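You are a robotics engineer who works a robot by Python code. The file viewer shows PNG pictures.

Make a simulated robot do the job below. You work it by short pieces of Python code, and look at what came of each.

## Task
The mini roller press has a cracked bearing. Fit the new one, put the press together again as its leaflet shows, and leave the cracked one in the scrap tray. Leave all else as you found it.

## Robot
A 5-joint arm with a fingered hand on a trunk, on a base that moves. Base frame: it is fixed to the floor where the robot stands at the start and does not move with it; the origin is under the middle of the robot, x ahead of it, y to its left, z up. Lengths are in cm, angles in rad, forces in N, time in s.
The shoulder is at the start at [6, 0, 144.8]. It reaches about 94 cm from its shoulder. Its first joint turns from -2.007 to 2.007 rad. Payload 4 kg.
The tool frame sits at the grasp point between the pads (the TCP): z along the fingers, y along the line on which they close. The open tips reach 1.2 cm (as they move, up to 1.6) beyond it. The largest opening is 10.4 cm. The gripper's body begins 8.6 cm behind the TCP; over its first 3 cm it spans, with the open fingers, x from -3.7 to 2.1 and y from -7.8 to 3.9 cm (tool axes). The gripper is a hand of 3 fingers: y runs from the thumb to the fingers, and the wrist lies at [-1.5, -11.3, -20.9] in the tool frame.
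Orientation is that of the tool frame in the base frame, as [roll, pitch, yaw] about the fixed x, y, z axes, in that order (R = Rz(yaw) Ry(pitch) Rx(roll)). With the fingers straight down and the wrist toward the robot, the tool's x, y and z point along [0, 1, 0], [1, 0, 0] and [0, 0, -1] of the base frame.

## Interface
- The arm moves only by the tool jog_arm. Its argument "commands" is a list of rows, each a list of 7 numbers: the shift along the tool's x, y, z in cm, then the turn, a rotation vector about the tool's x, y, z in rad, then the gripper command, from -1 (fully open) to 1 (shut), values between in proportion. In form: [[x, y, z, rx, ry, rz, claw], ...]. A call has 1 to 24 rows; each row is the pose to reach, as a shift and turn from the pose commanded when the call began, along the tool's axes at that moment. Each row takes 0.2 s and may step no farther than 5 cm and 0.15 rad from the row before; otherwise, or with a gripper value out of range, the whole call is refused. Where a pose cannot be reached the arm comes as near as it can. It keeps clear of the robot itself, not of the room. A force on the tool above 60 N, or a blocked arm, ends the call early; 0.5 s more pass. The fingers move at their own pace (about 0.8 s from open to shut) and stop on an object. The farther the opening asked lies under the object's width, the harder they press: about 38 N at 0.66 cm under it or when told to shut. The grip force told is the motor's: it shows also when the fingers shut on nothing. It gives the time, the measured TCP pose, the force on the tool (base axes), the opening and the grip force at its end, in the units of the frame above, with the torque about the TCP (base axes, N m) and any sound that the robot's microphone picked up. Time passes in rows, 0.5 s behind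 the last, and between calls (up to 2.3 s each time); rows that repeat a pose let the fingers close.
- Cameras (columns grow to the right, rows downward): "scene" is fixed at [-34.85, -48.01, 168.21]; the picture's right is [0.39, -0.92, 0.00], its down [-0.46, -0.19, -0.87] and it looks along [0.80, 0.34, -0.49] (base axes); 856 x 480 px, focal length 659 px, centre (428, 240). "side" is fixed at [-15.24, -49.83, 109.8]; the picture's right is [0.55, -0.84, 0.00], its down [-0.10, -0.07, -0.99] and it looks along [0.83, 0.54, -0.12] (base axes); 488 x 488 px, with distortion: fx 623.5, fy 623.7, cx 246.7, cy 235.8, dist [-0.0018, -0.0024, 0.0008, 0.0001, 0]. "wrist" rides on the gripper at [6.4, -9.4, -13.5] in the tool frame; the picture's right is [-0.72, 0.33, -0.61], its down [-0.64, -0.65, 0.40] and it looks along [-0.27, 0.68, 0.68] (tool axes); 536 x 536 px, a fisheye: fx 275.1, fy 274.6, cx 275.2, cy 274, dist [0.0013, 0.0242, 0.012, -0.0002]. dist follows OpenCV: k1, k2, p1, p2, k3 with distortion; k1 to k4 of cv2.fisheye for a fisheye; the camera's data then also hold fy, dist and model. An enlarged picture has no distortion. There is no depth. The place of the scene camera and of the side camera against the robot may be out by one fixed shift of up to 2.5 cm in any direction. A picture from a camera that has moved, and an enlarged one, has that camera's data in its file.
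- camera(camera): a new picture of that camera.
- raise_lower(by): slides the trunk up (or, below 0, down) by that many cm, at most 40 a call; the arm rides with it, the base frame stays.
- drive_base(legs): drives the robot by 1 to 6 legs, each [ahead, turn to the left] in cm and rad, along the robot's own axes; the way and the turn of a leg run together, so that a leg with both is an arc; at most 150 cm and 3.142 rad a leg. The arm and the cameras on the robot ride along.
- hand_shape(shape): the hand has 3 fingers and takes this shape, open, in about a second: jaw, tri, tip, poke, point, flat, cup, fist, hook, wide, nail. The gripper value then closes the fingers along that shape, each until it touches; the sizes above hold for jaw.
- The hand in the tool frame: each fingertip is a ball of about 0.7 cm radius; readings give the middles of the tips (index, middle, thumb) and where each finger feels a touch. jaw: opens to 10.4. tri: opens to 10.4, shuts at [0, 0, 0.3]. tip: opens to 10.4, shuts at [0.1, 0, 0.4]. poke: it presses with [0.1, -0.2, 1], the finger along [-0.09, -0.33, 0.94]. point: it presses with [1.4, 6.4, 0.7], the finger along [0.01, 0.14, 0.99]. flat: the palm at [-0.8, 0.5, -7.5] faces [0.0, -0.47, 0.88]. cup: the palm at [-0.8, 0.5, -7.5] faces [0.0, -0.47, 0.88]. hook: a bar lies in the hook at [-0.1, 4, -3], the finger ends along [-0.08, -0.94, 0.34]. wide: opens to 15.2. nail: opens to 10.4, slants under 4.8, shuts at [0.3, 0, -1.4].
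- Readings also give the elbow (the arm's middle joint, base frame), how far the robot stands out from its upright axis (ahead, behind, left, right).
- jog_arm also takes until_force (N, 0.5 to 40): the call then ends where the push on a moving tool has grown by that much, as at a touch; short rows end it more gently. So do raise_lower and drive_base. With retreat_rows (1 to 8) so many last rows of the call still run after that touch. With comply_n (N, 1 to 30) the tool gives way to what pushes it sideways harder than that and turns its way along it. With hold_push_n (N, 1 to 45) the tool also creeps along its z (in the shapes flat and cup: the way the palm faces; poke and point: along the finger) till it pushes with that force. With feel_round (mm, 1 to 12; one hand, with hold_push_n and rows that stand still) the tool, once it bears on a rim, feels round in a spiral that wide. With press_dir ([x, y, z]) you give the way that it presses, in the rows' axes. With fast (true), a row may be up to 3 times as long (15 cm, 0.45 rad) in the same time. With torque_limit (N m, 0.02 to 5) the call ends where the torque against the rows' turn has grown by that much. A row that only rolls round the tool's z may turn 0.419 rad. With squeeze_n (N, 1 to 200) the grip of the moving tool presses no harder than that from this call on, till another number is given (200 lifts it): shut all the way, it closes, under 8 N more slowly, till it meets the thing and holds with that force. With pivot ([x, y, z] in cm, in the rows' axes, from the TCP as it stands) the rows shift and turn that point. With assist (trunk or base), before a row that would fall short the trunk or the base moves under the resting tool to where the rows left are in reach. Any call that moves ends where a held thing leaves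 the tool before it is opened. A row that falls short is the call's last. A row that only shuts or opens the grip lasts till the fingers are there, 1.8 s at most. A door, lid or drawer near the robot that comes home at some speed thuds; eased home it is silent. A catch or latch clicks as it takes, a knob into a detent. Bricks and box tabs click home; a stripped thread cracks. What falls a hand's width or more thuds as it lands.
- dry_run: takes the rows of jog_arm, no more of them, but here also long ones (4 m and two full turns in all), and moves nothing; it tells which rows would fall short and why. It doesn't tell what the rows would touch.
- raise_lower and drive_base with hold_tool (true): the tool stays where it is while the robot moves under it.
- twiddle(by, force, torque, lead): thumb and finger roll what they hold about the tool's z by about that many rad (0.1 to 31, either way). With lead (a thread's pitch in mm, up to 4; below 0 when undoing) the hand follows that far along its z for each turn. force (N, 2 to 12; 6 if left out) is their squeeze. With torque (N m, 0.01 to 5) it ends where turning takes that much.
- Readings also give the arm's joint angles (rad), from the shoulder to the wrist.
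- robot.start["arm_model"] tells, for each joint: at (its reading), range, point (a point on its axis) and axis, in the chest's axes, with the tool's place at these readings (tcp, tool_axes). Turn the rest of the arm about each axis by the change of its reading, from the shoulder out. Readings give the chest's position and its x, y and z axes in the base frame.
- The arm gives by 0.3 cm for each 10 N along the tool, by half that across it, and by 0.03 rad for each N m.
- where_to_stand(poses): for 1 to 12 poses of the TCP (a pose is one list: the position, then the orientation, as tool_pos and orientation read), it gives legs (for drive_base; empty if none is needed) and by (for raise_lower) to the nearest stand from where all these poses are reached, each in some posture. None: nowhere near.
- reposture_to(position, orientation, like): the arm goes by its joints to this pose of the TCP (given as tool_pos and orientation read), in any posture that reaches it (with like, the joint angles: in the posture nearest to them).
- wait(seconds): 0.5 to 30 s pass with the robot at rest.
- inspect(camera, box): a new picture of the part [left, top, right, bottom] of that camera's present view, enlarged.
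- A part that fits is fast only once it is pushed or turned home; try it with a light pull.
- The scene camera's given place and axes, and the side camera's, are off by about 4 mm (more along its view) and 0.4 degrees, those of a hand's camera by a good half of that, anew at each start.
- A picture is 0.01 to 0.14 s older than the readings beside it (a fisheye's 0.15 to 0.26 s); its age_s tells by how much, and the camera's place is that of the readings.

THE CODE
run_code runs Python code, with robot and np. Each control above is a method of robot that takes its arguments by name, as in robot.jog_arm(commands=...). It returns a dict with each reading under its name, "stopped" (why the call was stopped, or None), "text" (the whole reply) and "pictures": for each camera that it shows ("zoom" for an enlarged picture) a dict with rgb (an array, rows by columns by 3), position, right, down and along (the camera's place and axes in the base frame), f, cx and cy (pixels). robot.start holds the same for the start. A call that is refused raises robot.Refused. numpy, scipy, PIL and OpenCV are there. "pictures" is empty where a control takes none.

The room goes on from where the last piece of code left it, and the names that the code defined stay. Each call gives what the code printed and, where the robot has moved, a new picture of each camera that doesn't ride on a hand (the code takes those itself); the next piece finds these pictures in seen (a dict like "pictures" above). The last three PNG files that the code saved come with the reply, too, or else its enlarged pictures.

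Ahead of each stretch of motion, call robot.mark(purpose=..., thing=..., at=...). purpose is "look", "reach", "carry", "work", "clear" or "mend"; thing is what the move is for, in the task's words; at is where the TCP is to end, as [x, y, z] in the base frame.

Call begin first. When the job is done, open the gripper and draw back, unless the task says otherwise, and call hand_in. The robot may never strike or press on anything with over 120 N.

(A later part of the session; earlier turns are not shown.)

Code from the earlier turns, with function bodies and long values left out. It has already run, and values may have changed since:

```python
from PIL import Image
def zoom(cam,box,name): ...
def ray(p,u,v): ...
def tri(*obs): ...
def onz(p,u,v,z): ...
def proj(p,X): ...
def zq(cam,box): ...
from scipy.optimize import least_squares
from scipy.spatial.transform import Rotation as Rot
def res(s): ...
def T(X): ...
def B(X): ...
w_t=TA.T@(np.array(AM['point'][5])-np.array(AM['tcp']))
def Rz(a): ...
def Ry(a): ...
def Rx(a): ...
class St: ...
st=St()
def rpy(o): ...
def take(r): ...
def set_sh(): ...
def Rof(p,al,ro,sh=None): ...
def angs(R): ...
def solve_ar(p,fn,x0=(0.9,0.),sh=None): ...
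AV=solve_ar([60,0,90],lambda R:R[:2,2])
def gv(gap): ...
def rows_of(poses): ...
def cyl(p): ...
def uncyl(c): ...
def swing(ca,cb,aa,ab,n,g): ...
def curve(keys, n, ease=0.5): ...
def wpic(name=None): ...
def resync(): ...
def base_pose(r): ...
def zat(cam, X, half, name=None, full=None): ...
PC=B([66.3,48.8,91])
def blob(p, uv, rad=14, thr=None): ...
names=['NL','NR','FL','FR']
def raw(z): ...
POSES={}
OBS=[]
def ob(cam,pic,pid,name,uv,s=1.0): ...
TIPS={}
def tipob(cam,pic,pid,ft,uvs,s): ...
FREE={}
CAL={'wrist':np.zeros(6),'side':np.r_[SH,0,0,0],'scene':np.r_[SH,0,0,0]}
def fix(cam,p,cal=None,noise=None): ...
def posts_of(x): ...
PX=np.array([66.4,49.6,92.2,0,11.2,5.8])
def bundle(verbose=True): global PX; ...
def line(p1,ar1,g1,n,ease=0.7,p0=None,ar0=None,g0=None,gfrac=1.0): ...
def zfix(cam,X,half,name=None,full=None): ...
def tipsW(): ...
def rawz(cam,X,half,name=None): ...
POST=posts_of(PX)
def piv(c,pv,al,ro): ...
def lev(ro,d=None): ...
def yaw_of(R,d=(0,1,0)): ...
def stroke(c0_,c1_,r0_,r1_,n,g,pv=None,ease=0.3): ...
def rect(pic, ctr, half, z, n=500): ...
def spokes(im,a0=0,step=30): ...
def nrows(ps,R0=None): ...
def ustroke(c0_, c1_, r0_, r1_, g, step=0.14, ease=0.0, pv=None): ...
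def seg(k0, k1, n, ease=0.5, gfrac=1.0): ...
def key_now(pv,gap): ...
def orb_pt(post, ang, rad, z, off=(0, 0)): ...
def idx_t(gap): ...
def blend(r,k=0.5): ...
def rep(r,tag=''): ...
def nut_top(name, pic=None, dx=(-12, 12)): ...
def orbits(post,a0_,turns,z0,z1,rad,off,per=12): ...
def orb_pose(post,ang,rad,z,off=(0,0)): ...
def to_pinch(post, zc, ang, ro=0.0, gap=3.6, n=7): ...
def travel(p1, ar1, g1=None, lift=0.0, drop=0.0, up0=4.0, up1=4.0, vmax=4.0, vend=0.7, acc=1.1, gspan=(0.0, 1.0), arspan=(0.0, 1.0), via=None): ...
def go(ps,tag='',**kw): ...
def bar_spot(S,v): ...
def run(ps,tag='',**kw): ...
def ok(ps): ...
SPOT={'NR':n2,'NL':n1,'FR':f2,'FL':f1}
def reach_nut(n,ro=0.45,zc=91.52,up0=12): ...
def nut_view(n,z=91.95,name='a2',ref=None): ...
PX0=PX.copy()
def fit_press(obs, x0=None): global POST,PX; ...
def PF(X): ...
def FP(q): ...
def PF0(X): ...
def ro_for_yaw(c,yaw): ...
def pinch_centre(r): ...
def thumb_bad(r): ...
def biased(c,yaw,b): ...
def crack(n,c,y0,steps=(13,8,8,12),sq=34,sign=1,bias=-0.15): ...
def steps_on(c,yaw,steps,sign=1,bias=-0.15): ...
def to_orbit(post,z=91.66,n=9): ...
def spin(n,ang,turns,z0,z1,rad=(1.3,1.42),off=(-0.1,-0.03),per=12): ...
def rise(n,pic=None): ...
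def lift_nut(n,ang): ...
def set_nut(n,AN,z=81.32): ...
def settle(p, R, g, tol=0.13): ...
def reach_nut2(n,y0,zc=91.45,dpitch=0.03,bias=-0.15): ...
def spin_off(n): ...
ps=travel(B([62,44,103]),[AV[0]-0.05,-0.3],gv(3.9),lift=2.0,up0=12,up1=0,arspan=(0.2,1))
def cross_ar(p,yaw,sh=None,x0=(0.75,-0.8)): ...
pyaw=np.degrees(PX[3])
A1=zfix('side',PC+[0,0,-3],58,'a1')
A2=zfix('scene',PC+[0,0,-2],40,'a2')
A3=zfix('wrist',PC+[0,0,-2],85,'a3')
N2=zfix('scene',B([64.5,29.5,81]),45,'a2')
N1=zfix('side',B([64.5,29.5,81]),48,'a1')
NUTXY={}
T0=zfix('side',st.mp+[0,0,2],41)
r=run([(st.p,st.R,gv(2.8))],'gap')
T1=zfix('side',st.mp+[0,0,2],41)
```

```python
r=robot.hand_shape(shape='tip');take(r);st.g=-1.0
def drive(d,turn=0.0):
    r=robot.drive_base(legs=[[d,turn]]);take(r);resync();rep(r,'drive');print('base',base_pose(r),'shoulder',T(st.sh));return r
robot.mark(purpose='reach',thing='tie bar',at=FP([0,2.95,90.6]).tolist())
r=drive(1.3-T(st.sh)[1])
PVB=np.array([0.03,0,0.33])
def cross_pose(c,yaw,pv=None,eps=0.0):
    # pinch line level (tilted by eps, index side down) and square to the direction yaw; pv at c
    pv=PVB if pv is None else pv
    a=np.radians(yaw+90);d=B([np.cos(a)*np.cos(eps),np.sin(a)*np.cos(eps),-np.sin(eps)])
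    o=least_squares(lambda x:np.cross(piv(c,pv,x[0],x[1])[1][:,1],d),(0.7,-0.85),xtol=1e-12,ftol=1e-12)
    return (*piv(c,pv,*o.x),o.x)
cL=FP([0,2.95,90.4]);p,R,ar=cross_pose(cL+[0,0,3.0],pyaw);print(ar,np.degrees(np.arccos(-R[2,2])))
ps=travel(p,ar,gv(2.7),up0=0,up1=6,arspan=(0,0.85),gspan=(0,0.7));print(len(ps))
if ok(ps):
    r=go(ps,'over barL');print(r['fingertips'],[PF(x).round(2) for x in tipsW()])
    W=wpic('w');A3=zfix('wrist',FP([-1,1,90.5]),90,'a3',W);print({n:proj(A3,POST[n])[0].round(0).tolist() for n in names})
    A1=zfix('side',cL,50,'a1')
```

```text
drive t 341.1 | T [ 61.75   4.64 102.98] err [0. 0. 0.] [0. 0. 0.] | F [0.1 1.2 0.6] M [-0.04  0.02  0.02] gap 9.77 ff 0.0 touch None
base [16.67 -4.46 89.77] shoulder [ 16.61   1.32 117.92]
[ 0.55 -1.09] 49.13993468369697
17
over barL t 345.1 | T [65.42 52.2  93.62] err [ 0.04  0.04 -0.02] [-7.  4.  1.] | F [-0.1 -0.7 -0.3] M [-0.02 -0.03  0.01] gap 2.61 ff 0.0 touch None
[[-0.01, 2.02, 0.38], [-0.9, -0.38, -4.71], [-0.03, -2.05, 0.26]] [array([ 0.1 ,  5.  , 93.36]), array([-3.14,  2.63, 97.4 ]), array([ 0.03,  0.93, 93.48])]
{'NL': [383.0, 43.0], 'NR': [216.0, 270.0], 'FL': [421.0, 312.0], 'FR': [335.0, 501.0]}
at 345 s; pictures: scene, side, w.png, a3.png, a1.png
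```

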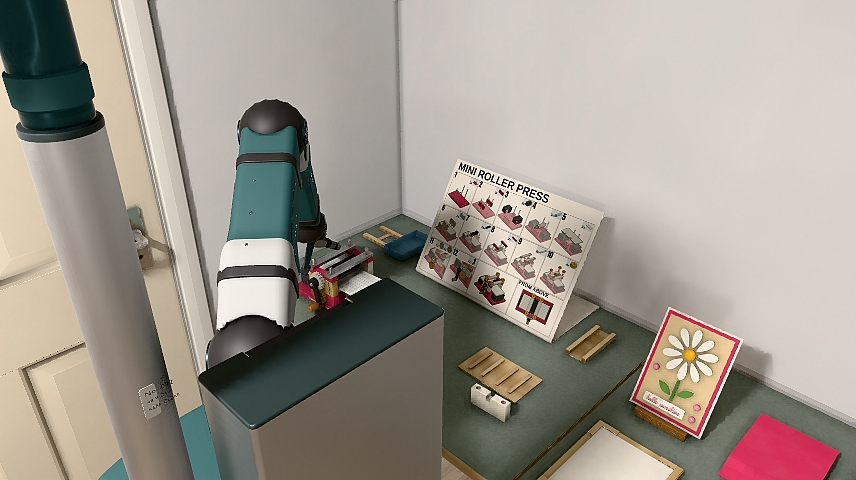

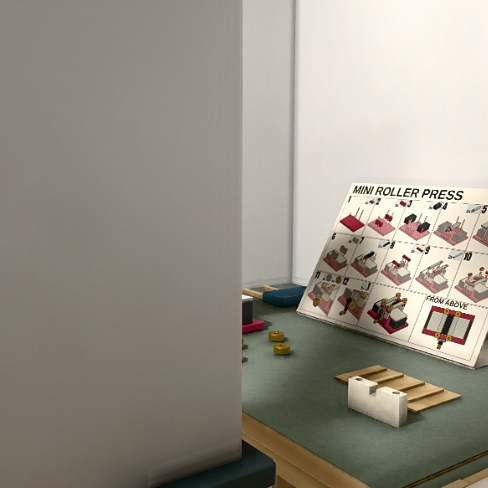

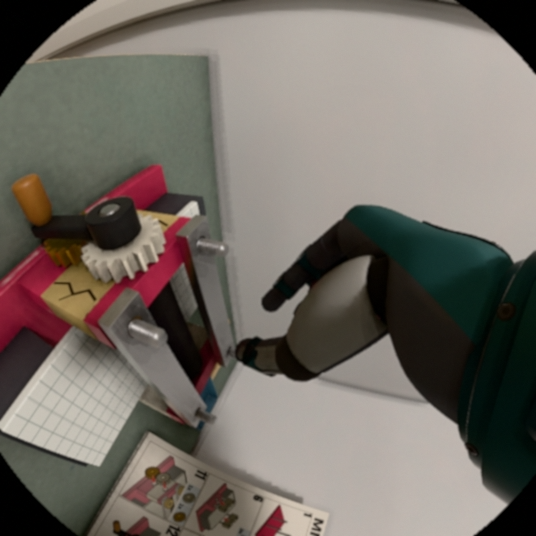

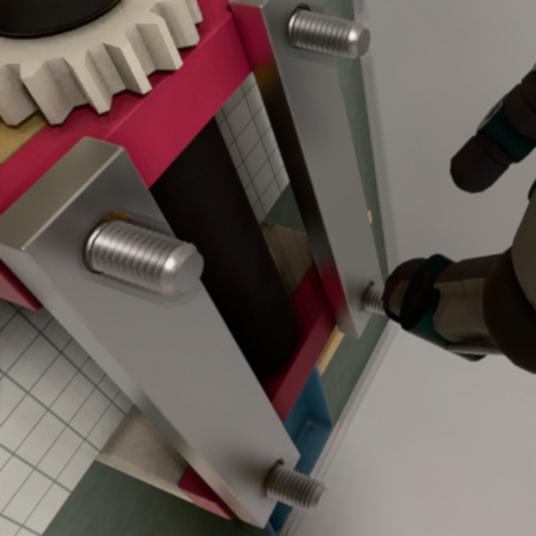

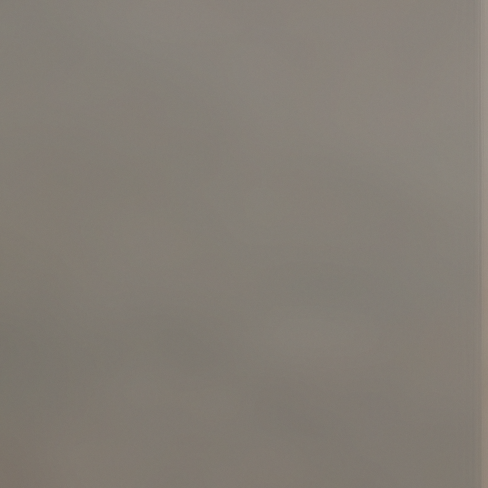

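```python
A2=zfix('scene',FP([0,1,91]),40,'a2');print({n:proj(A2,POST[n])[0].round(0).tolist() for n in names},proj(A2,tipsW()).round(0))
Rw=rawz('wrist',FP([-1,1,90.5]),90)
Rt=rawz('wrist',st.mp+st.mR@[0,0,0.3],50,'a3');print(proj(fix('wrist',Rt),tipsW()).round(0),proj(Rt,tipsW()).round(0))
print({n:proj(Rw,POST[n])[0].round(0).tolist() for n in names})
```

```text
{'NL': [289.0, 259.0], 'NR': [391.0, 312.0], 'FL': [505.0, 150.0], 'FR': [607.0, 198.0]} [[364. 155.]
 [333. 115.]
 [432. 187.]]
[[336. 121.]
 [622. 176.]
 [231. 367.]] [[323. 140.]
 [605. 202.]
 [216. 390.]]
{'NL': [374.0, 55.0], 'NR': [204.0, 289.0], 'FL': [416.0, 320.0], 'FR': [329.0, 511.0]}
at 345 s; pictures: a2.png, a3.png
```

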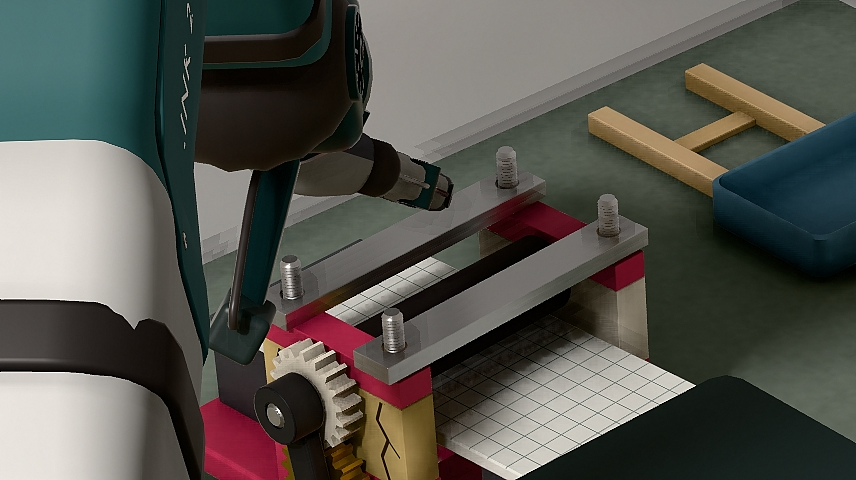

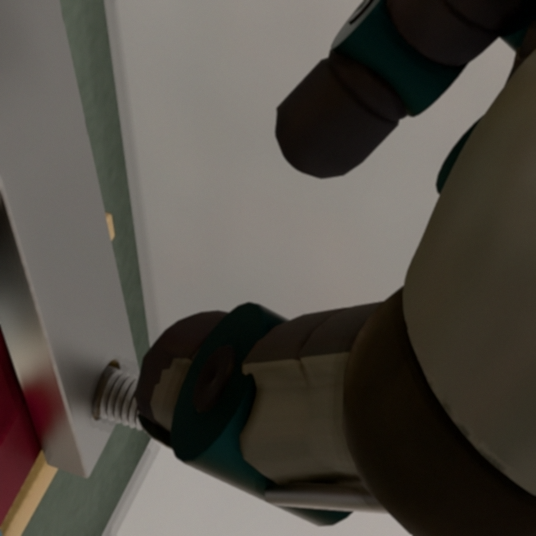

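```python
PXS={'':PX0.copy(),'2':PX.copy()}
def bundle(verbose=True):
    global PX,POST
    pids=list(POSES);fn=list(FREE);pk=list(PXS)
    x0=np.r_[CAL['wrist'],CAL['side'],CAL['scene'],PXS[pk[-1]][[2,4,5]],np.concatenate([PXS[k][[0,1,3]] for k in pk]),np.zeros(6*len(pids)),np.array([FREE[k] for k in fn]).ravel()]
    o1_=21+3*len(pk)
    def un(x):
        cal={'wrist':x[:6],'side':x[6:12],'scene':x[12:18]};nz={k:x[o1_+6*i:o1_+6+6*i] for i,k in enumerate(pids)};pts={};px={}
        for i,k in enumerate(pk):
            a=x[21+3*i:24+3*i];px[k]=np.array([a[0],a[1],x[18],a[2],x[19],x[20]])
            for n,v in posts_of(px[k]).items(): pts[n+k]=v
        o=o1_+6*len(pids)
        for i,k in enumerate(fn): pts[k]=x[o+3*i:o+3*i+3]
        for k,(pid,ft) in TIPS.items(): pts[k]=POSES[pid][0]+nz[pid][:3]+Rot.from_rotvec(nz[pid][3:]).as_matrix()@POSES[pid][1]@ft
        return cal,nz,pts,px
    def f(x):
        cal,nz,pts,px=un(x);r=[]
        for cam,pic,pid,n,uv,s in OBS:
            q=nz.get(pid)
            if q is not None and POSES[pid][1] is not None:   # noise turns about the TCP
                q=np.r_[q[:3]+np.cross(q[3:],pic['position']-POSES[pid][0]),q[3:]]
            r.append((proj(fix(cam,pic,cal,q),pts[n])[0]-uv)/s)
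        r+=[x[:3]/0.25,x[3:6]/0.005,(x[6:9]-x[12:15])/0.5,x[9:12]/0.006,x[15:18]/0.006]
        for k in pids: r+=[nz[k][:3]/0.07,nz[k][3:]/0.002]
        return np.concatenate(r)
    o=least_squares(f,x0,loss='soft_l1',f_scale=2);cal,nz,pts,px=un(o.x)
    CAL.update({k:v.copy() for k,v in cal.items()});PXS.update(px);PX=px[pk[-1]].copy();POST=posts_of(PX)
    for k in fn: FREE[k]=pts[k].copy()
    if verbose:
        for k in CAL: print(k,CAL[k][:3].round(2),(CAL[k][3:]*1000).round(1))
        print('press',PX.round(3),np.degrees(PX[3]),'cost',o.cost,len(o.fun))
        print([(OBS[i][0],OBS[i][2],OBS[i][3],o.fun[2*i:2*i+2].round(1).tolist()) for i in range(len(OBS)) if np.abs(o.fun[2*i:2*i+2]).max()>2])
        print({k:(v[:3].round(2).tolist(),(v[3:]*1000).round(0).tolist()) for k,v in list(nz.items())[-4:]})
    return nz
R2=rawz('scene',FP([0,1,91]),40)
POSES['s5']=(st.mp.copy(),st.mR.copy())
for n,uv in [('NL',(290,259)),('NR',(392,312)),('FL',(505,150)),('FR',(608,198))]: ob('scene',R2,None,n+'2',uv,1.0)
for n,uv in [('NL',(363.5,42)),('NR',(190.5,272)),('FR',(321.5,497))]: ob('wrist',Rw,'s5',n+'2',uv,1.5)
tipob('wrist',Rt,'s5',st.r['fingertips'],[(331,124),None,None],4);tipob('scene',R2,'s5',st.r['fingertips'],[None,None,(434,191)],3)
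nz=bundle();pyaw=np.degrees(PX[3])
```

```text
wrist [-0.13  0.29 -0.03] [ 1.6 -0.7 -1.1]
side [ 0.49 -0.4   1.43] [-2.2 -3.5 -2.4]
scene [ 0.24 -0.43  2.14] [-1.2 -1.6 -1.1]
press [65.78 49.16 91.94  0.06 11.27  5.85] 3.6763659709008367 cost 39.07426777750254 199
[('wrist', 's3', 'tips30', [0.5, -2.5]), ('scene', None, 'tips52', [-1.0, -3.8])]
{'s2': ([0.04, -0.02, -0.01], [-1.0, -1.0, -1.0]), 's3': ([0.04, -0.02, -0.04], [-1.0, -2.0, 1.0]), 's4': ([-0.11, 0.03, -0.14], [0.0, 0.0, 0.0]), 's5': ([0.02, 0.01, 0.24], [-0.0, 0.0, -1.0])}
at 345 s; pictures: 433_zoom.png
```

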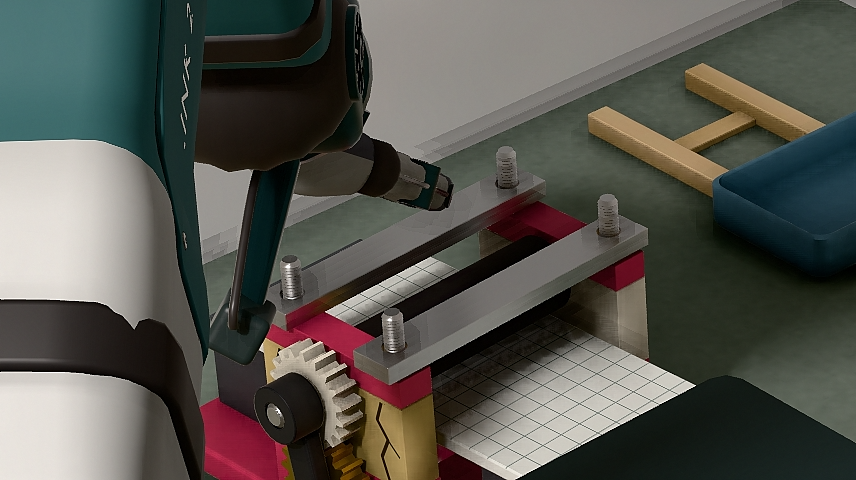

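```python
r=robot.wait(seconds=0.5);take(r);rep(r,'w')
Rw2=rawz('wrist',FP([-1,1,90.5]),90);print(Rw2['position'],Rw['position'],Rw2['cx'],Rw['cx'],Rw2['cy'],Rw['cy'],Rw2['age_s'])
Image.fromarray(np.hstack([Rw['rgb'],Rw2['rgb']])).save('a1.png')
```

```text
w t 345.6 | T [65.36 52.21 93.65] err [-0.04  0.03  0.02] [-1.  2.  1.] | F [-0.7 -0.   0. ] M [-0.    0.01  0.01] gap 2.67 ff 0.1 touch None
[63.33 19.87 97.85] [63.37 19.85 97.83] 485.7 483.0 93.6 99.6 0.22
at 346 s; pictures: scene, side, a1.png
```

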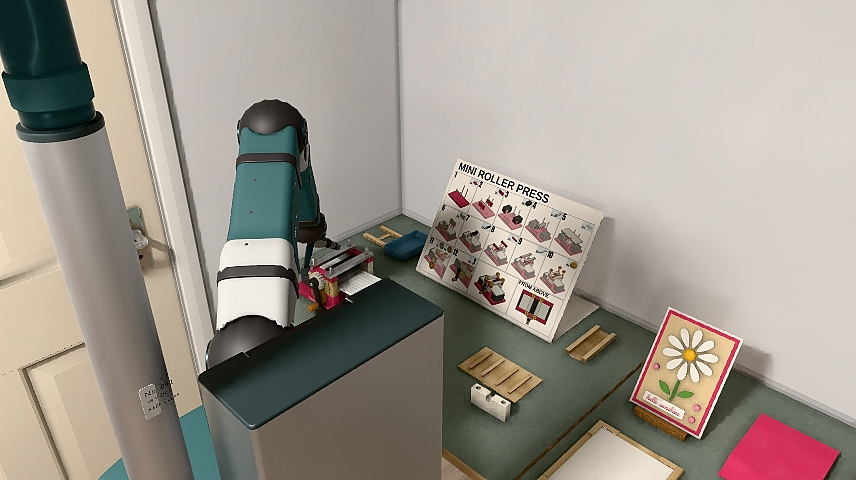

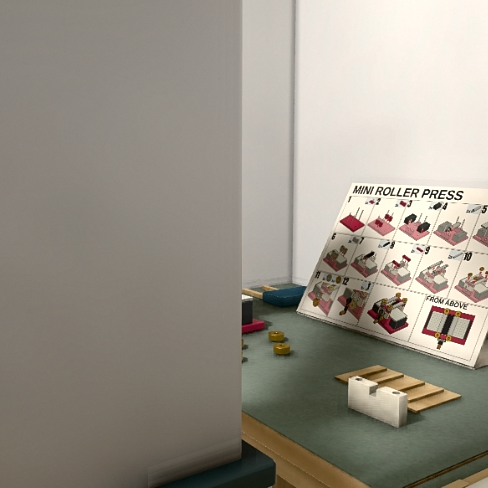

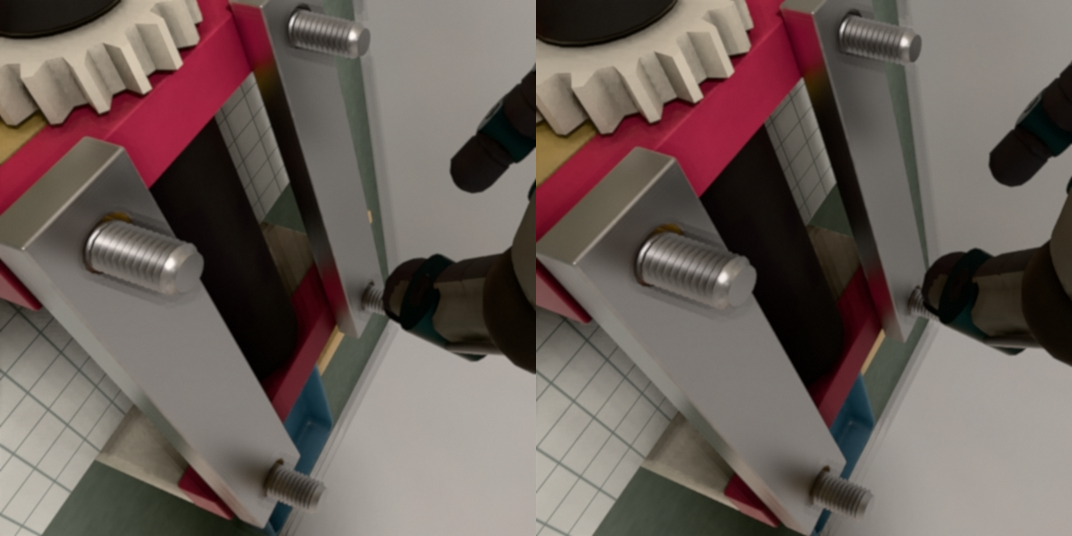

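```python
OBS[:]=[o for o in OBS if not(o[0]=='wrist' and o[2] in('s4','s5') and not o[3].startswith('tip')) and o[3]!='tips52']
POSES['s6']=(st.mp.copy(),st.mR.copy())
for n,uv in [('NL',(378,48)),('NR',(205,286)),('FR',(332,503))]: ob('wrist',Rw2,'s6',n+'2',uv,1.5)
nz=bundle();pyaw=np.degrees(PX[3])
A2=zfix('scene',FP([0,1,91]),40,'a2');print(proj(A2,tipsW()).round(0))
```

```text
wrist [-0.1   0.17  0.01] [-1.6 -0.8 -2.1]
side [ 0.65 -0.32  1.43] [-1.8 -3.6 -2.2]
scene [ 0.39 -0.39  2.1 ] [-0.4 -1.  -1.4]
press [65.75 49.1  92.02  0.06 11.24  5.85] 3.5386014192434274 cost 21.185018176091624 201
[('wrist', 's4', 'tips40', [-1.0, 2.6])]
{'s3': ([-0.04, -0.06, -0.0], [-1.0, -1.0, 1.0]), 's4': ([0.0, -0.01, -0.02], [-0.0, -0.0, 0.0]), 's5': ([-0.0, -0.0, 0.0], [0.0, 0.0, -0.0]), 's6': ([0.01, 0.07, -0.01], [-0.0, -0.0, -0.0])}
[[362. 147.]
 [331. 107.]
 [430. 180.]]
at 346 s; pictures: a2.png
```

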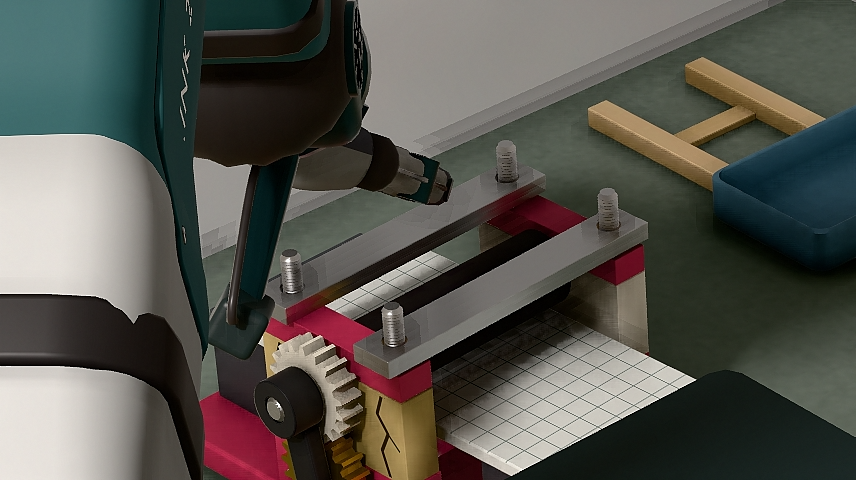

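```python
def still(t=0.5):
    r=robot.wait(seconds=t);take(r)
    if np.linalg.norm(r['mean force'])<2: st.p=st.p+0.3*(st.mp-st.p)
    return r
def PFs(X): return np.array([PF(x) for x in X]).round(2).tolist()
def touchW(r): return [None if t is None else PF(st.mp+st.mR@np.array(t)).round(2).tolist() for t in r.get('touch',[])]
cL=FP([0,3.0,90.95]);p,R,ar=cross_pose(cL,pyaw)
r=run(line(p,ar,gv(2.6),3),'down');print(PFs(tipsW()))
r=run(line(st.p-[0,0,0.8],ar,gv(2.6),4,ease=0),'touch',until_force=3);print(PFs(tipsW()),touchW(r))
r=still();print(PFs(tipsW()),touchW(r),r['mean force'])
A3=zfix('wrist',FP([0,2.5,90.3]),50,'a3');A2=zfix('scene',FP([0,1,91]),40,'a2')
```

```text
down t 346.5 | T [65.33 52.15 91.15] err [-0.    0.07 -0.04] [ 4.  7. -6.] | F [ 0.4 -0.6 -0.5] M [ 0.   -0.03 -0.01] gap 2.67 ff 0.0 touch None
[[0.08, 5.09, 90.92], [-3.22, 2.69, 94.9], [-0.03, 1.02, 90.99]]
touch t 347.6 | T [65.28 52.03 90.63] err [-0.05 -0.08  0.26] [ 4. -1. -2.] | F [-1.   0.3  1.4] M [-0.04 -0.05 -0.04] gap 2.66 ff 0.0 touch [None, None, [0.35, -2.34, 1.2]]
[[0.01, 4.98, 90.4], [-3.31, 2.57, 94.35], [-0.07, 0.91, 90.48]] [None, None, [0.4, 0.62, 89.58]]
[[0.02, 4.95, 90.38], [-3.3, 2.55, 94.33], [0.01, 0.87, 90.42]] [None, None, [0.44, 0.54, 89.59]] [-0.66, 0.68, 1.64]
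at 349 s; pictures: scene, side, a3.png, a2.png
```

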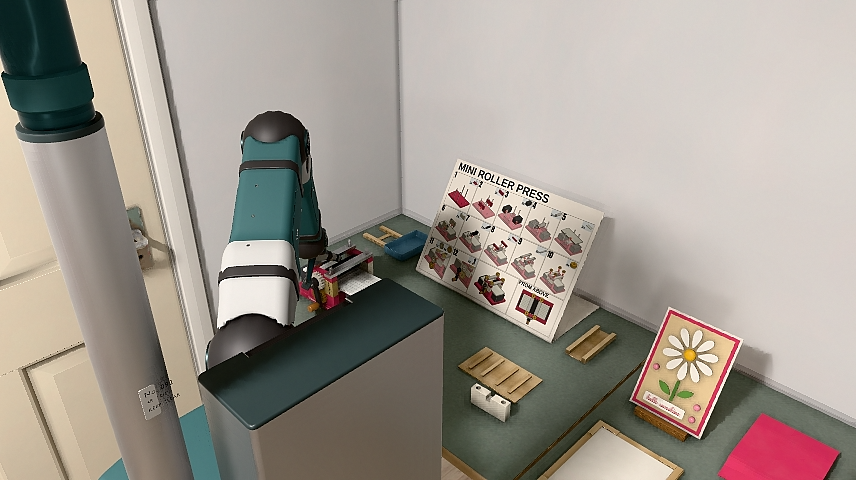

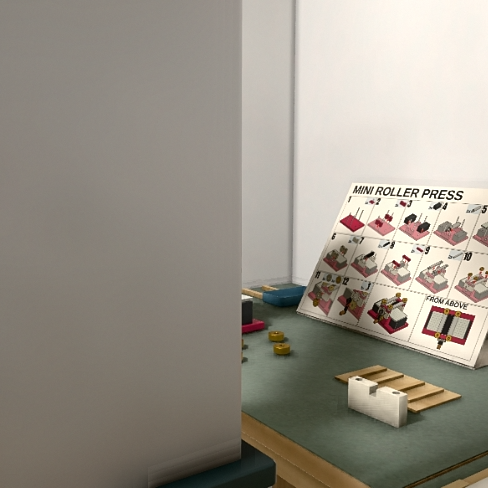

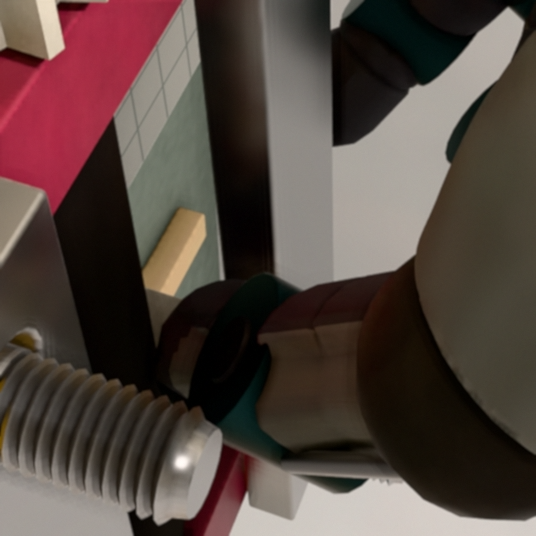

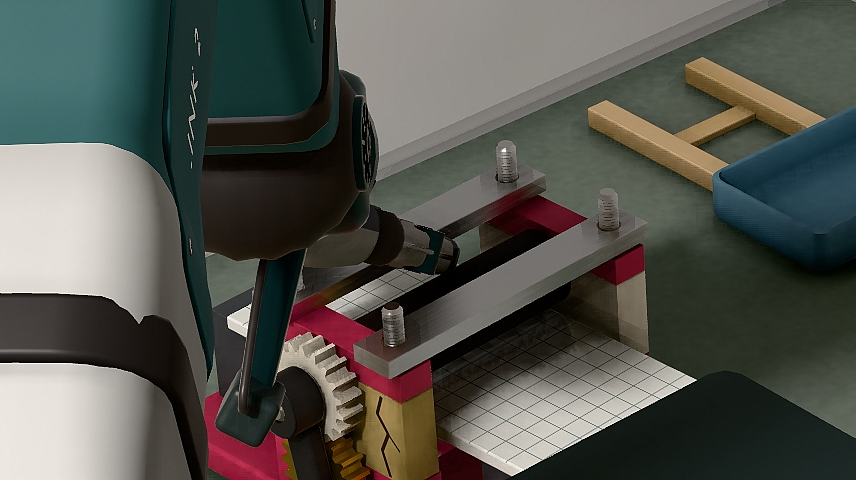

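```python
def grip(sq,tag='grip',n=3):
    r=run([(st.p,st.R,1.0)],tag,squeeze_n=sq)
    for k in range(n):
        if r['finger_force']>0.6*sq and r.get('touch') and r['touch'][0] and r['touch'][2]: break
        r=robot.wait(seconds=0.5);take(r);print('   ff',r['finger_force'],r.get('touch'))
    return r
r=grip(12);print(r['fingertips'],PFs(tipsW()),touchW(r))
BARL_GRIP=(st.mp.copy(),st.mR.copy(),r['fingertips'])
r=still();GL0=zfix('wrist',FP([0,2.5,90.3]),110,'a1')
robot.mark(purpose='carry',thing='tie bar',at=B([62.6,26.3,81.9]).tolist())
r=run(line(st.p+[0,0,0.9],ar,1.0,3,ease=0),'lift',until_force=6);r=still();print(r['fingertips'],PFs(tipsW()),touchW(r),T(r['mean force']),r['finger_force'])
A3=zfix('wrist',FP([0,2.5,91]),110,'a3');A2=zfix('scene',FP([0,1,91]),40,'a2')
```

```text
grip t 352.5 | T [65.4  52.   90.52] err [ 0.1  -0.06 -0.01] [ 2. -1. -1.] | F [ 0.1 -0.   1.6] M [ 0.01 -0.04  0.03] gap 1.69 ff 11.6 touch [[0.09, 0.85, 0.41], None, [0.01, -1.09, 0.33]]
[[0.12, 1.25, 0.42], [-0.92, -0.35, -5.21], [-0.02, -1.63, 0.31]] [[0.08, 4.17, 90.16], [-3.56, 2.55, 94.58], [0.08, 1.28, 90.33]] [[0.09, 3.76, 90.19], None, [0.08, 1.82, 90.29]]
lift t 354.3 | T [65.38 52.04 91.39] err [ 0.02  0.03 -0.03] [ 4. -1. -1.] | F [ 1.9  0.  -2.1] M [0.   0.   0.05] gap 1.69 ff 12.2 touch [[0.0, 0.92, 0.47], None, [-0.02, -1.18, 0.33]]
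[[0.12, 1.25, 0.42], [-0.83, -0.33, -5.84], [-0.02, -1.63, 0.31]] [[-0.0, 4.18, 90.84], [-4.17, 2.6, 95.61], [-0.0, 1.3, 91.01]] [[-0.01, 3.84, 90.81], None, [-0.02, 1.81, 90.96]] [ 2.2   0.61 -2.07] 11.7
at 356 s; pictures: scene, side, a1.png, a3.png, a2.png
```

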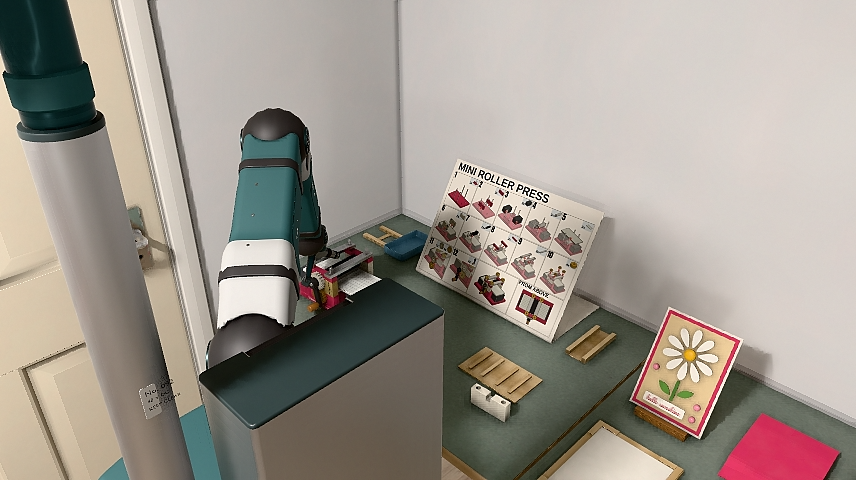

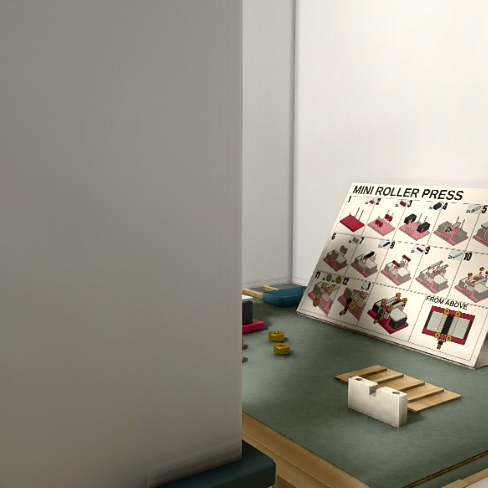

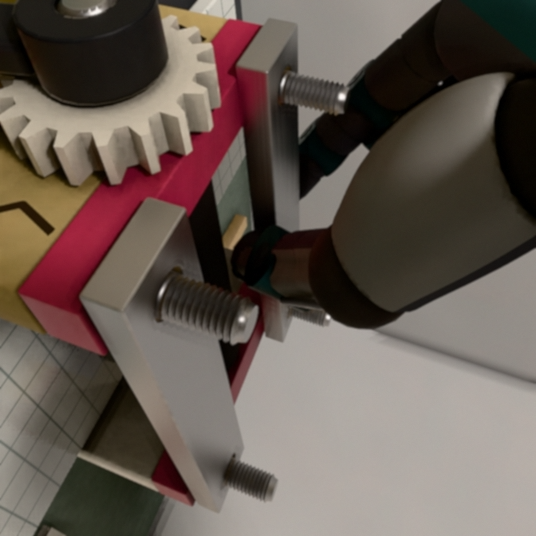

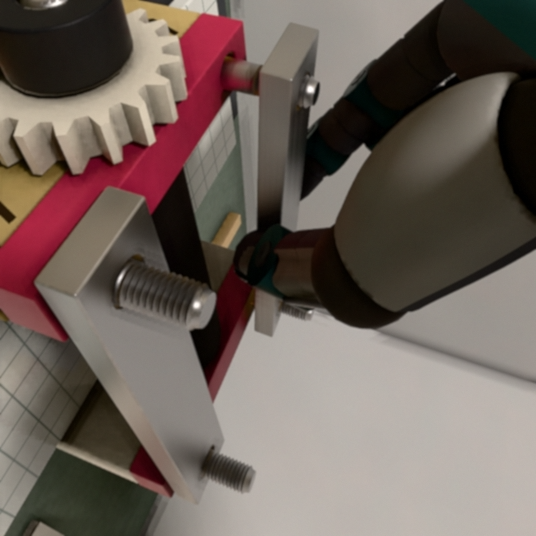

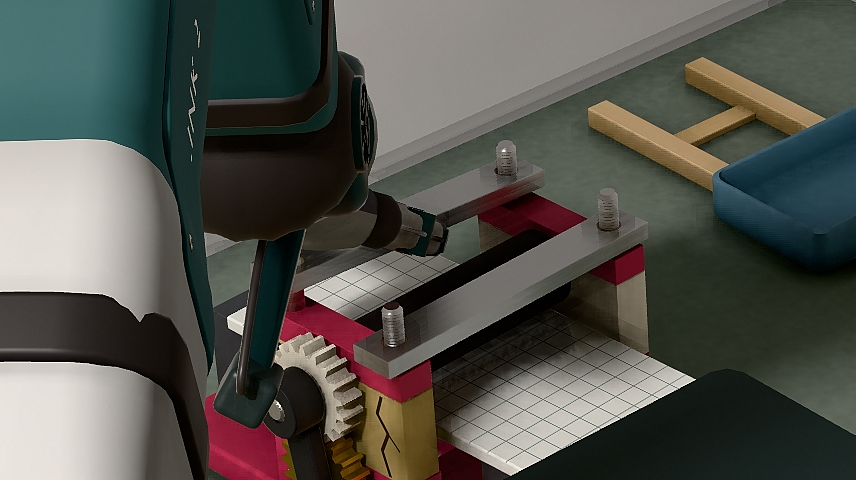

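```python
def PV_(q): return B(np.array(q,float)@Rz(PX[3]).T)   # press-frame vector -> base
r=run([(st.p+PV_([0.13,0.03,0]),st.R,1.0)]*3,'ease',squeeze_n=19)
r=run(line(st.p+[0,0,1.2],ar,1.0,4,ease=0),'lift',until_force=5);r=still();print(r['fingertips'],PFs(tipsW()),touchW(r),T(r['mean force']),r['finger_force'])
A3=zfix('wrist',FP([0,2.5,92]),110,'a3');A2=zfix('scene',FP([0,1,91]),40,'a2')
```

```text
ease t 358.6 | T [65.34 52.05 91.2 ] err [-0.15 -0.01 -0.23] [ 2.  1. -1.] | F [ 1.6 -0.5 -2.4] M [-0.01  0.02  0.02] gap 1.58 ff 18.7 touch [[0.03, 0.89, 0.32], None, [0.06, -1.07, 0.18]]
lift t 359.9 | T [65.34 52.15 92.43] err [-0.12  0.1  -0.18] [ 2.  1. -0.] | F [ 0.8 -1.6 -1.9] M [-0.   -0.02  0.02] gap 1.55 ff 18.9 touch [[0.09, 0.94, 0.41], None, [0.05, -1.11, 0.3]]
[[0.08, 1.25, 0.44], [-0.83, -0.33, -5.84], [0.06, -1.57, 0.28]] [[0.08, 4.32, 92.09], [-4.13, 2.74, 96.84], [-0.04, 1.5, 92.2]] [[0.1, 3.97, 92.02], None, [-0.03, 2.02, 92.17]] [-0.01 -1.49 -1.37] 19.0
at 361 s; pictures: scene, side, a3.png, a2.png
```

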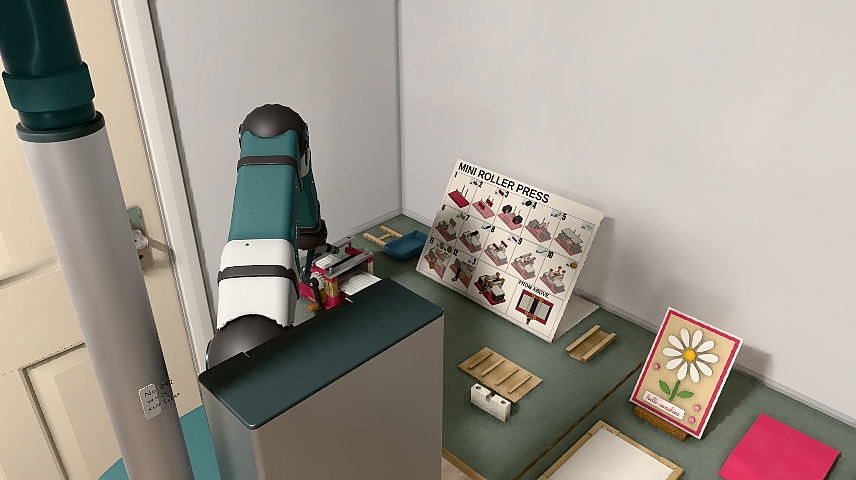

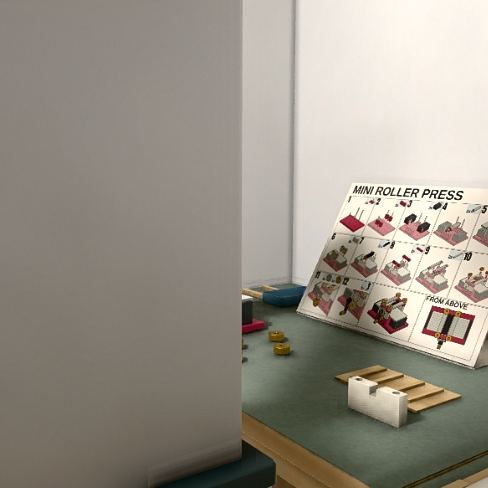

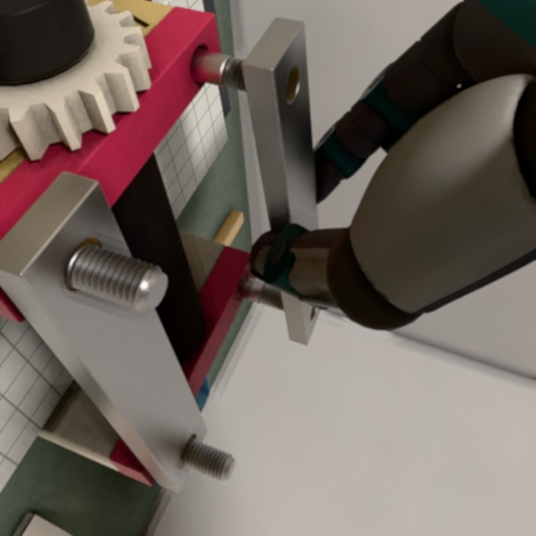

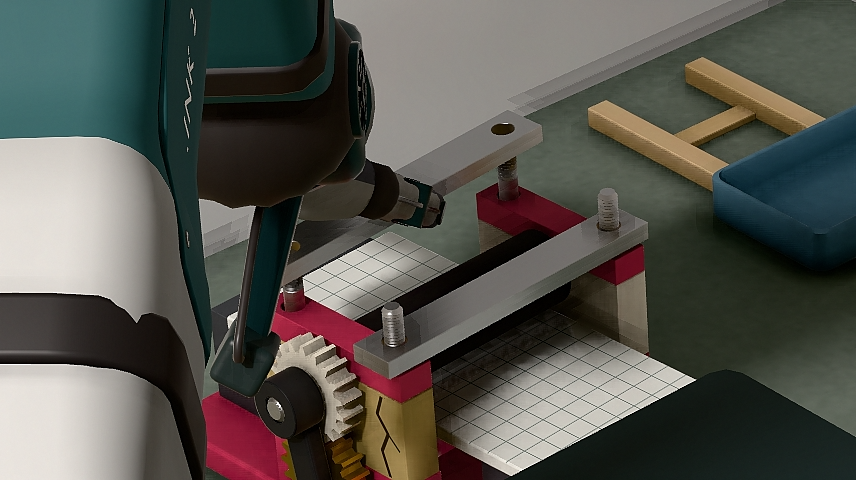

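```python
def held_pv(r):
    ft=np.array(r['fingertips']);return (ft[0]+ft[2])/2
ar=np.array(angs(st.R)[1:]);pvb=held_pv(st.r)
S2=(NUTXY['NR']+NUTXY['FR'])/2;S1=(NUTXY['NL']+NUTXY['FL'])/2
p,R=piv(S2+[0,0,0.5+0.7],pvb,*ar);print('bar yaw there',yaw_of(R)-90)
ps=travel(p,ar,lift=1.6,drop=1.0,up0=5,up1=14,vmax=3.5);print(len(ps),[PF(q[0]).round(1).tolist() for q in ps])
if ok(ps):
    r=go(ps,'carry');r=still();print(r['fingertips'],T(tipsW()),T(r['mean force']))
    A3=zfix('wrist',S2+[0,0,0.5],130,'a3');A1=zfix('side',S2+[0,0,1],50,'a1')
```

```text
bar yaw there -13.154003410234807
15 [[-0.1, 3.0, 93.2], [-0.1, 3.0, 94.0], [-0.3, 2.3, 95.5], [-0.7, -0.1, 96.5], [-1.3, -3.3, 96.8], [-1.9, -6.5, 96.6], [-2.5, -9.7, 96.0], [-3.0, -12.8, 95.1], [-3.6, -15.7, 93.7], [-4.0, -18.4, 91.9], [-4.4, -20.6, 89.5], [-4.7, -21.9, 86.7], [-4.8, -22.3, 84.6], [-4.8, -22.4, 83.3], [-4.8, -22.4, 82.7]]
carry t 367.0 | T [62.42 26.46 82.73] err [ 0.05 -0.02  0.07] [-6. -3.  5.] | F [ 0.4  0.5 -1.6] M [ 0.04 -0.01  0.02] gap 1.55 ff 18.4 touch [[0.13, 0.93, 0.43], None, [0.02, -1.09, 0.33]]
[[0.08, 1.25, 0.44], [-0.83, -0.33, -5.84], [-0.09, -1.64, 0.23]] [[62.98 27.63 82.4 ]
 [58.51 27.05 87.14]
 [62.29 24.83 82.68]] [-0.13  0.03 -1.32]
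at 367 s; pictures: scene, side, a3.png, a1.png
```

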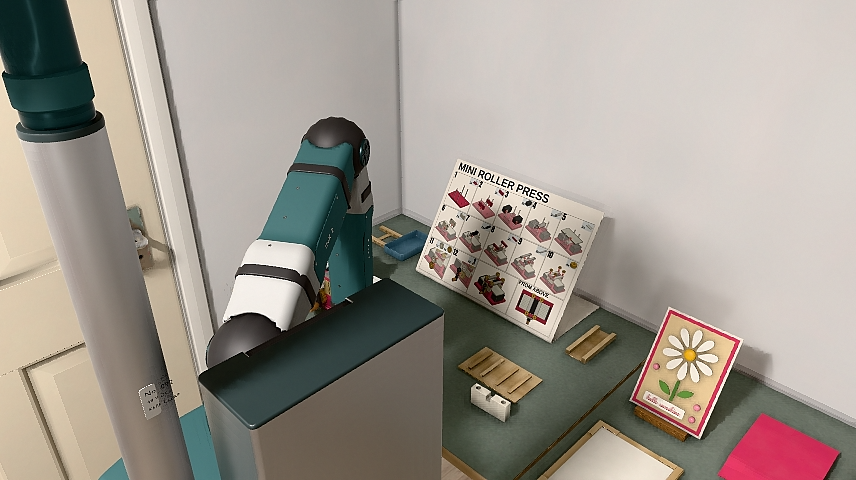

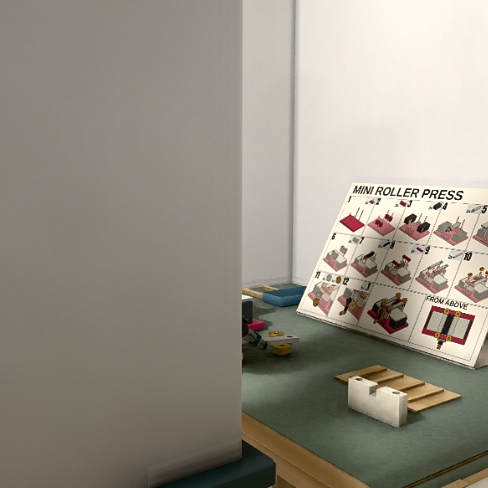

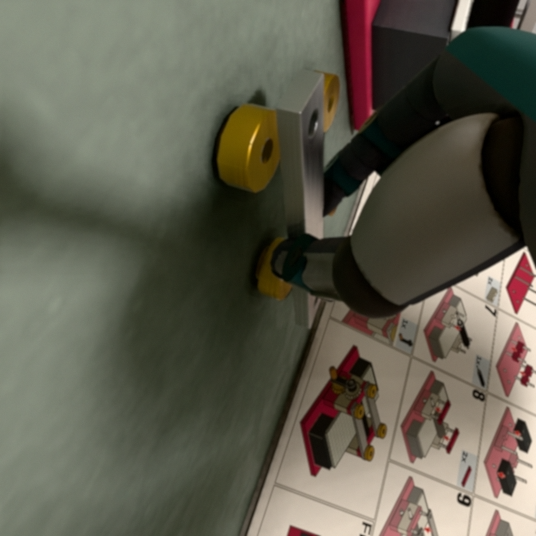

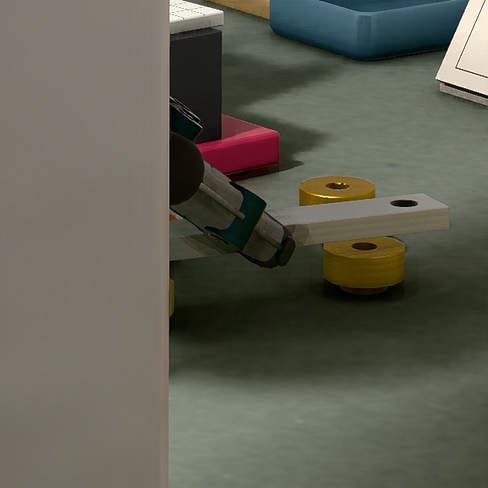

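```python
r=run(line(st.p-[0,0,1.3],ar,1.0,5,ease=0),'touch',until_force=2.6);print(r['fingertips'],T(tipsW()))
BARL_SET=(st.mp.copy(),st.mR.copy(),r['fingertips'],st.sh.copy(),ar.copy())
A1=zfix('side',S2+[0,0,1],50)
robot.mark(purpose='clear',thing='tie bar',at=(st.p+[0,0,12]).tolist())
r=run([(st.p,st.R,gv(3.1))],'open');print(r['fingertips'])
r=still();A3=zfix('wrist',S2+[0,0,0.5],130,'a3');A2=zfix('side',S2+[0,0,1],50)
Image.fromarray(np.hstack([A1['rgb'],A2['rgb']])).save('a1.png')
```

```text
touch t 368.8 | T [62.38 26.57 82.03] err [0. 0. 0.] [0. 0. 0.] | F [-0.5 -0.4 -0.6] M [-0.01  0.02 -0.01] gap 1.55 ff 18.8 touch [[0.1, 0.9, 0.35], None, [-0.05, -1.09, 0.29]]
    stopped in row 4: the force on the tool changed by as much as was asked; the commanded pose now lies on the row's line, as far along as the tool got
[[0.08, 1.25, 0.44], [-0.83, -0.33, -5.84], [-0.02, -1.66, 0.25]] [[62.93 27.72 81.68]
 [58.47 27.14 86.42]
 [62.21 24.9  81.89]]
open t 370.0 | T [62.3  26.41 82.09] err [-0.08 -0.16  0.06] [0. 0. 0.] | F [ 0.   0.1 -0.2] M [ 0.04 -0.04  0.  ] gap 3.37 ff 0.0 touch None
[[-0.01, 2.28, 0.38], [-0.78, -0.33, -4.91], [0.01, -2.42, 0.23]]
at 370 s; pictures: scene, side, a3.png, a1.png
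```

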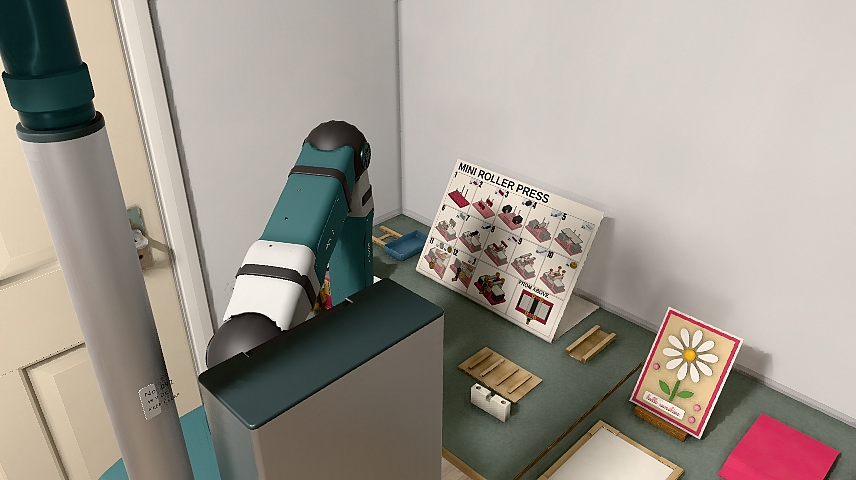

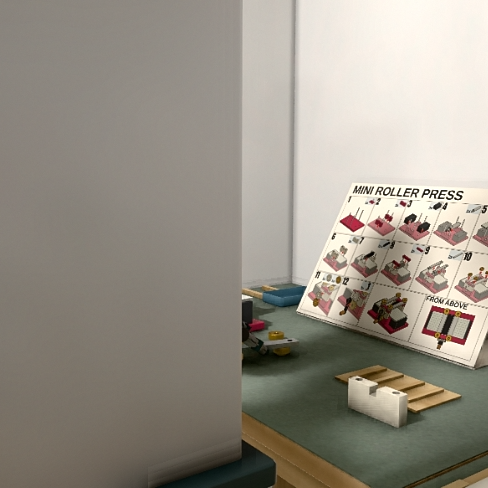

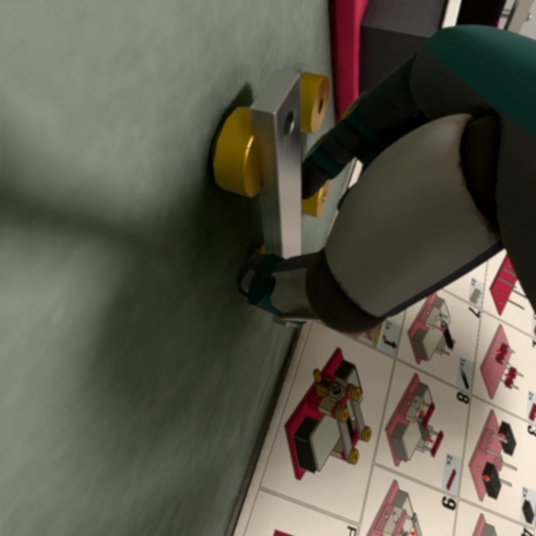

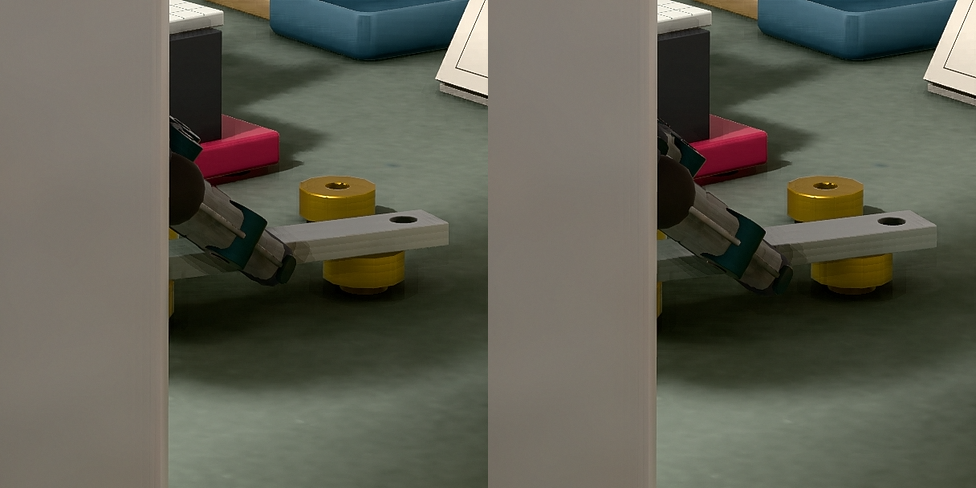

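```python
def pose_after(dist,c,yaw,pv=None,eps=0.0):
    # pose to take now so that a straight drive by dist brings it to c
    hd=st.cax[:,0]*dist;hd[2]=0;sh=st.sh.copy();st.sh=sh+hd
    p,R,ar=cross_pose(c,yaw,pv,eps);st.sh=sh;return p-hd,R,ar
cR=FP([0,-3.02,90.95]);dist=-14-T(st.sh)[1]
p,R,ar=pose_after(dist,cR+[0,0,4.5],pyaw)
robot.mark(purpose='reach',thing='tie bar',at=cR.tolist())
ps=travel(p,ar,gv(2.6),lift=2.0,up0=16,up1=1,arspan=(0.1,1));print([T(q[0]).round(1).tolist() for q in ps])
if ok(ps):
    r=go(ps,'up');r=drive(dist);r=still()
    A3=zfix('wrist',FP([-1,0,91]),100,'a3');print({n:proj(A3,POST[n])[0].round(0).tolist() for n in names},PFs(tipsW()))
```

```text
[[62.3, 26.5, 82.8], [62.3, 26.5, 83.5], [62.3, 26.5, 84.9], [62.4, 27.0, 87.4], [62.6, 28.9, 90.4], [62.9, 32.0, 92.8], [63.2, 35.5, 94.4], [63.6, 39.3, 95.5], [64.0, 43.1, 96.2], [64.4, 47.0, 96.5], [64.7, 50.9, 96.7], [65.1, 54.7, 96.6], [65.5, 58.0, 96.4], [65.7, 60.3, 96.1], [65.8, 61.4, 95.7]]
up t 374.0 | T [66.15 61.24 95.89] err [ 0.37 -0.15  0.17] [  6.   2. -10.] | F [ 0.2 -0.7  0.1] M [-0.03 -0.    0.01] gap 2.79 ff 0.0 touch None
drive t 375.2 | T [66.09 45.5  96.04] err [0. 0. 0.] [0. 0. 0.] | F [-0.5 -0.4 -0.2] M [0.01 0.   0.03] gap 2.79 ff 0.2 touch None
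base [ 16.8  -20.15  89.82] shoulder [ 16.62 -14.4  117.94]
{'NL': [332.0, 92.0], 'NR': [229.0, 204.0], 'FL': [395.0, 340.0], 'FR': [337.0, 458.0]} [[0.49, -1.38, 95.61], [-2.19, -3.78, 100.04], [0.49, -5.56, 95.62]]
at 376 s; pictures: scene, side, a3.png
```

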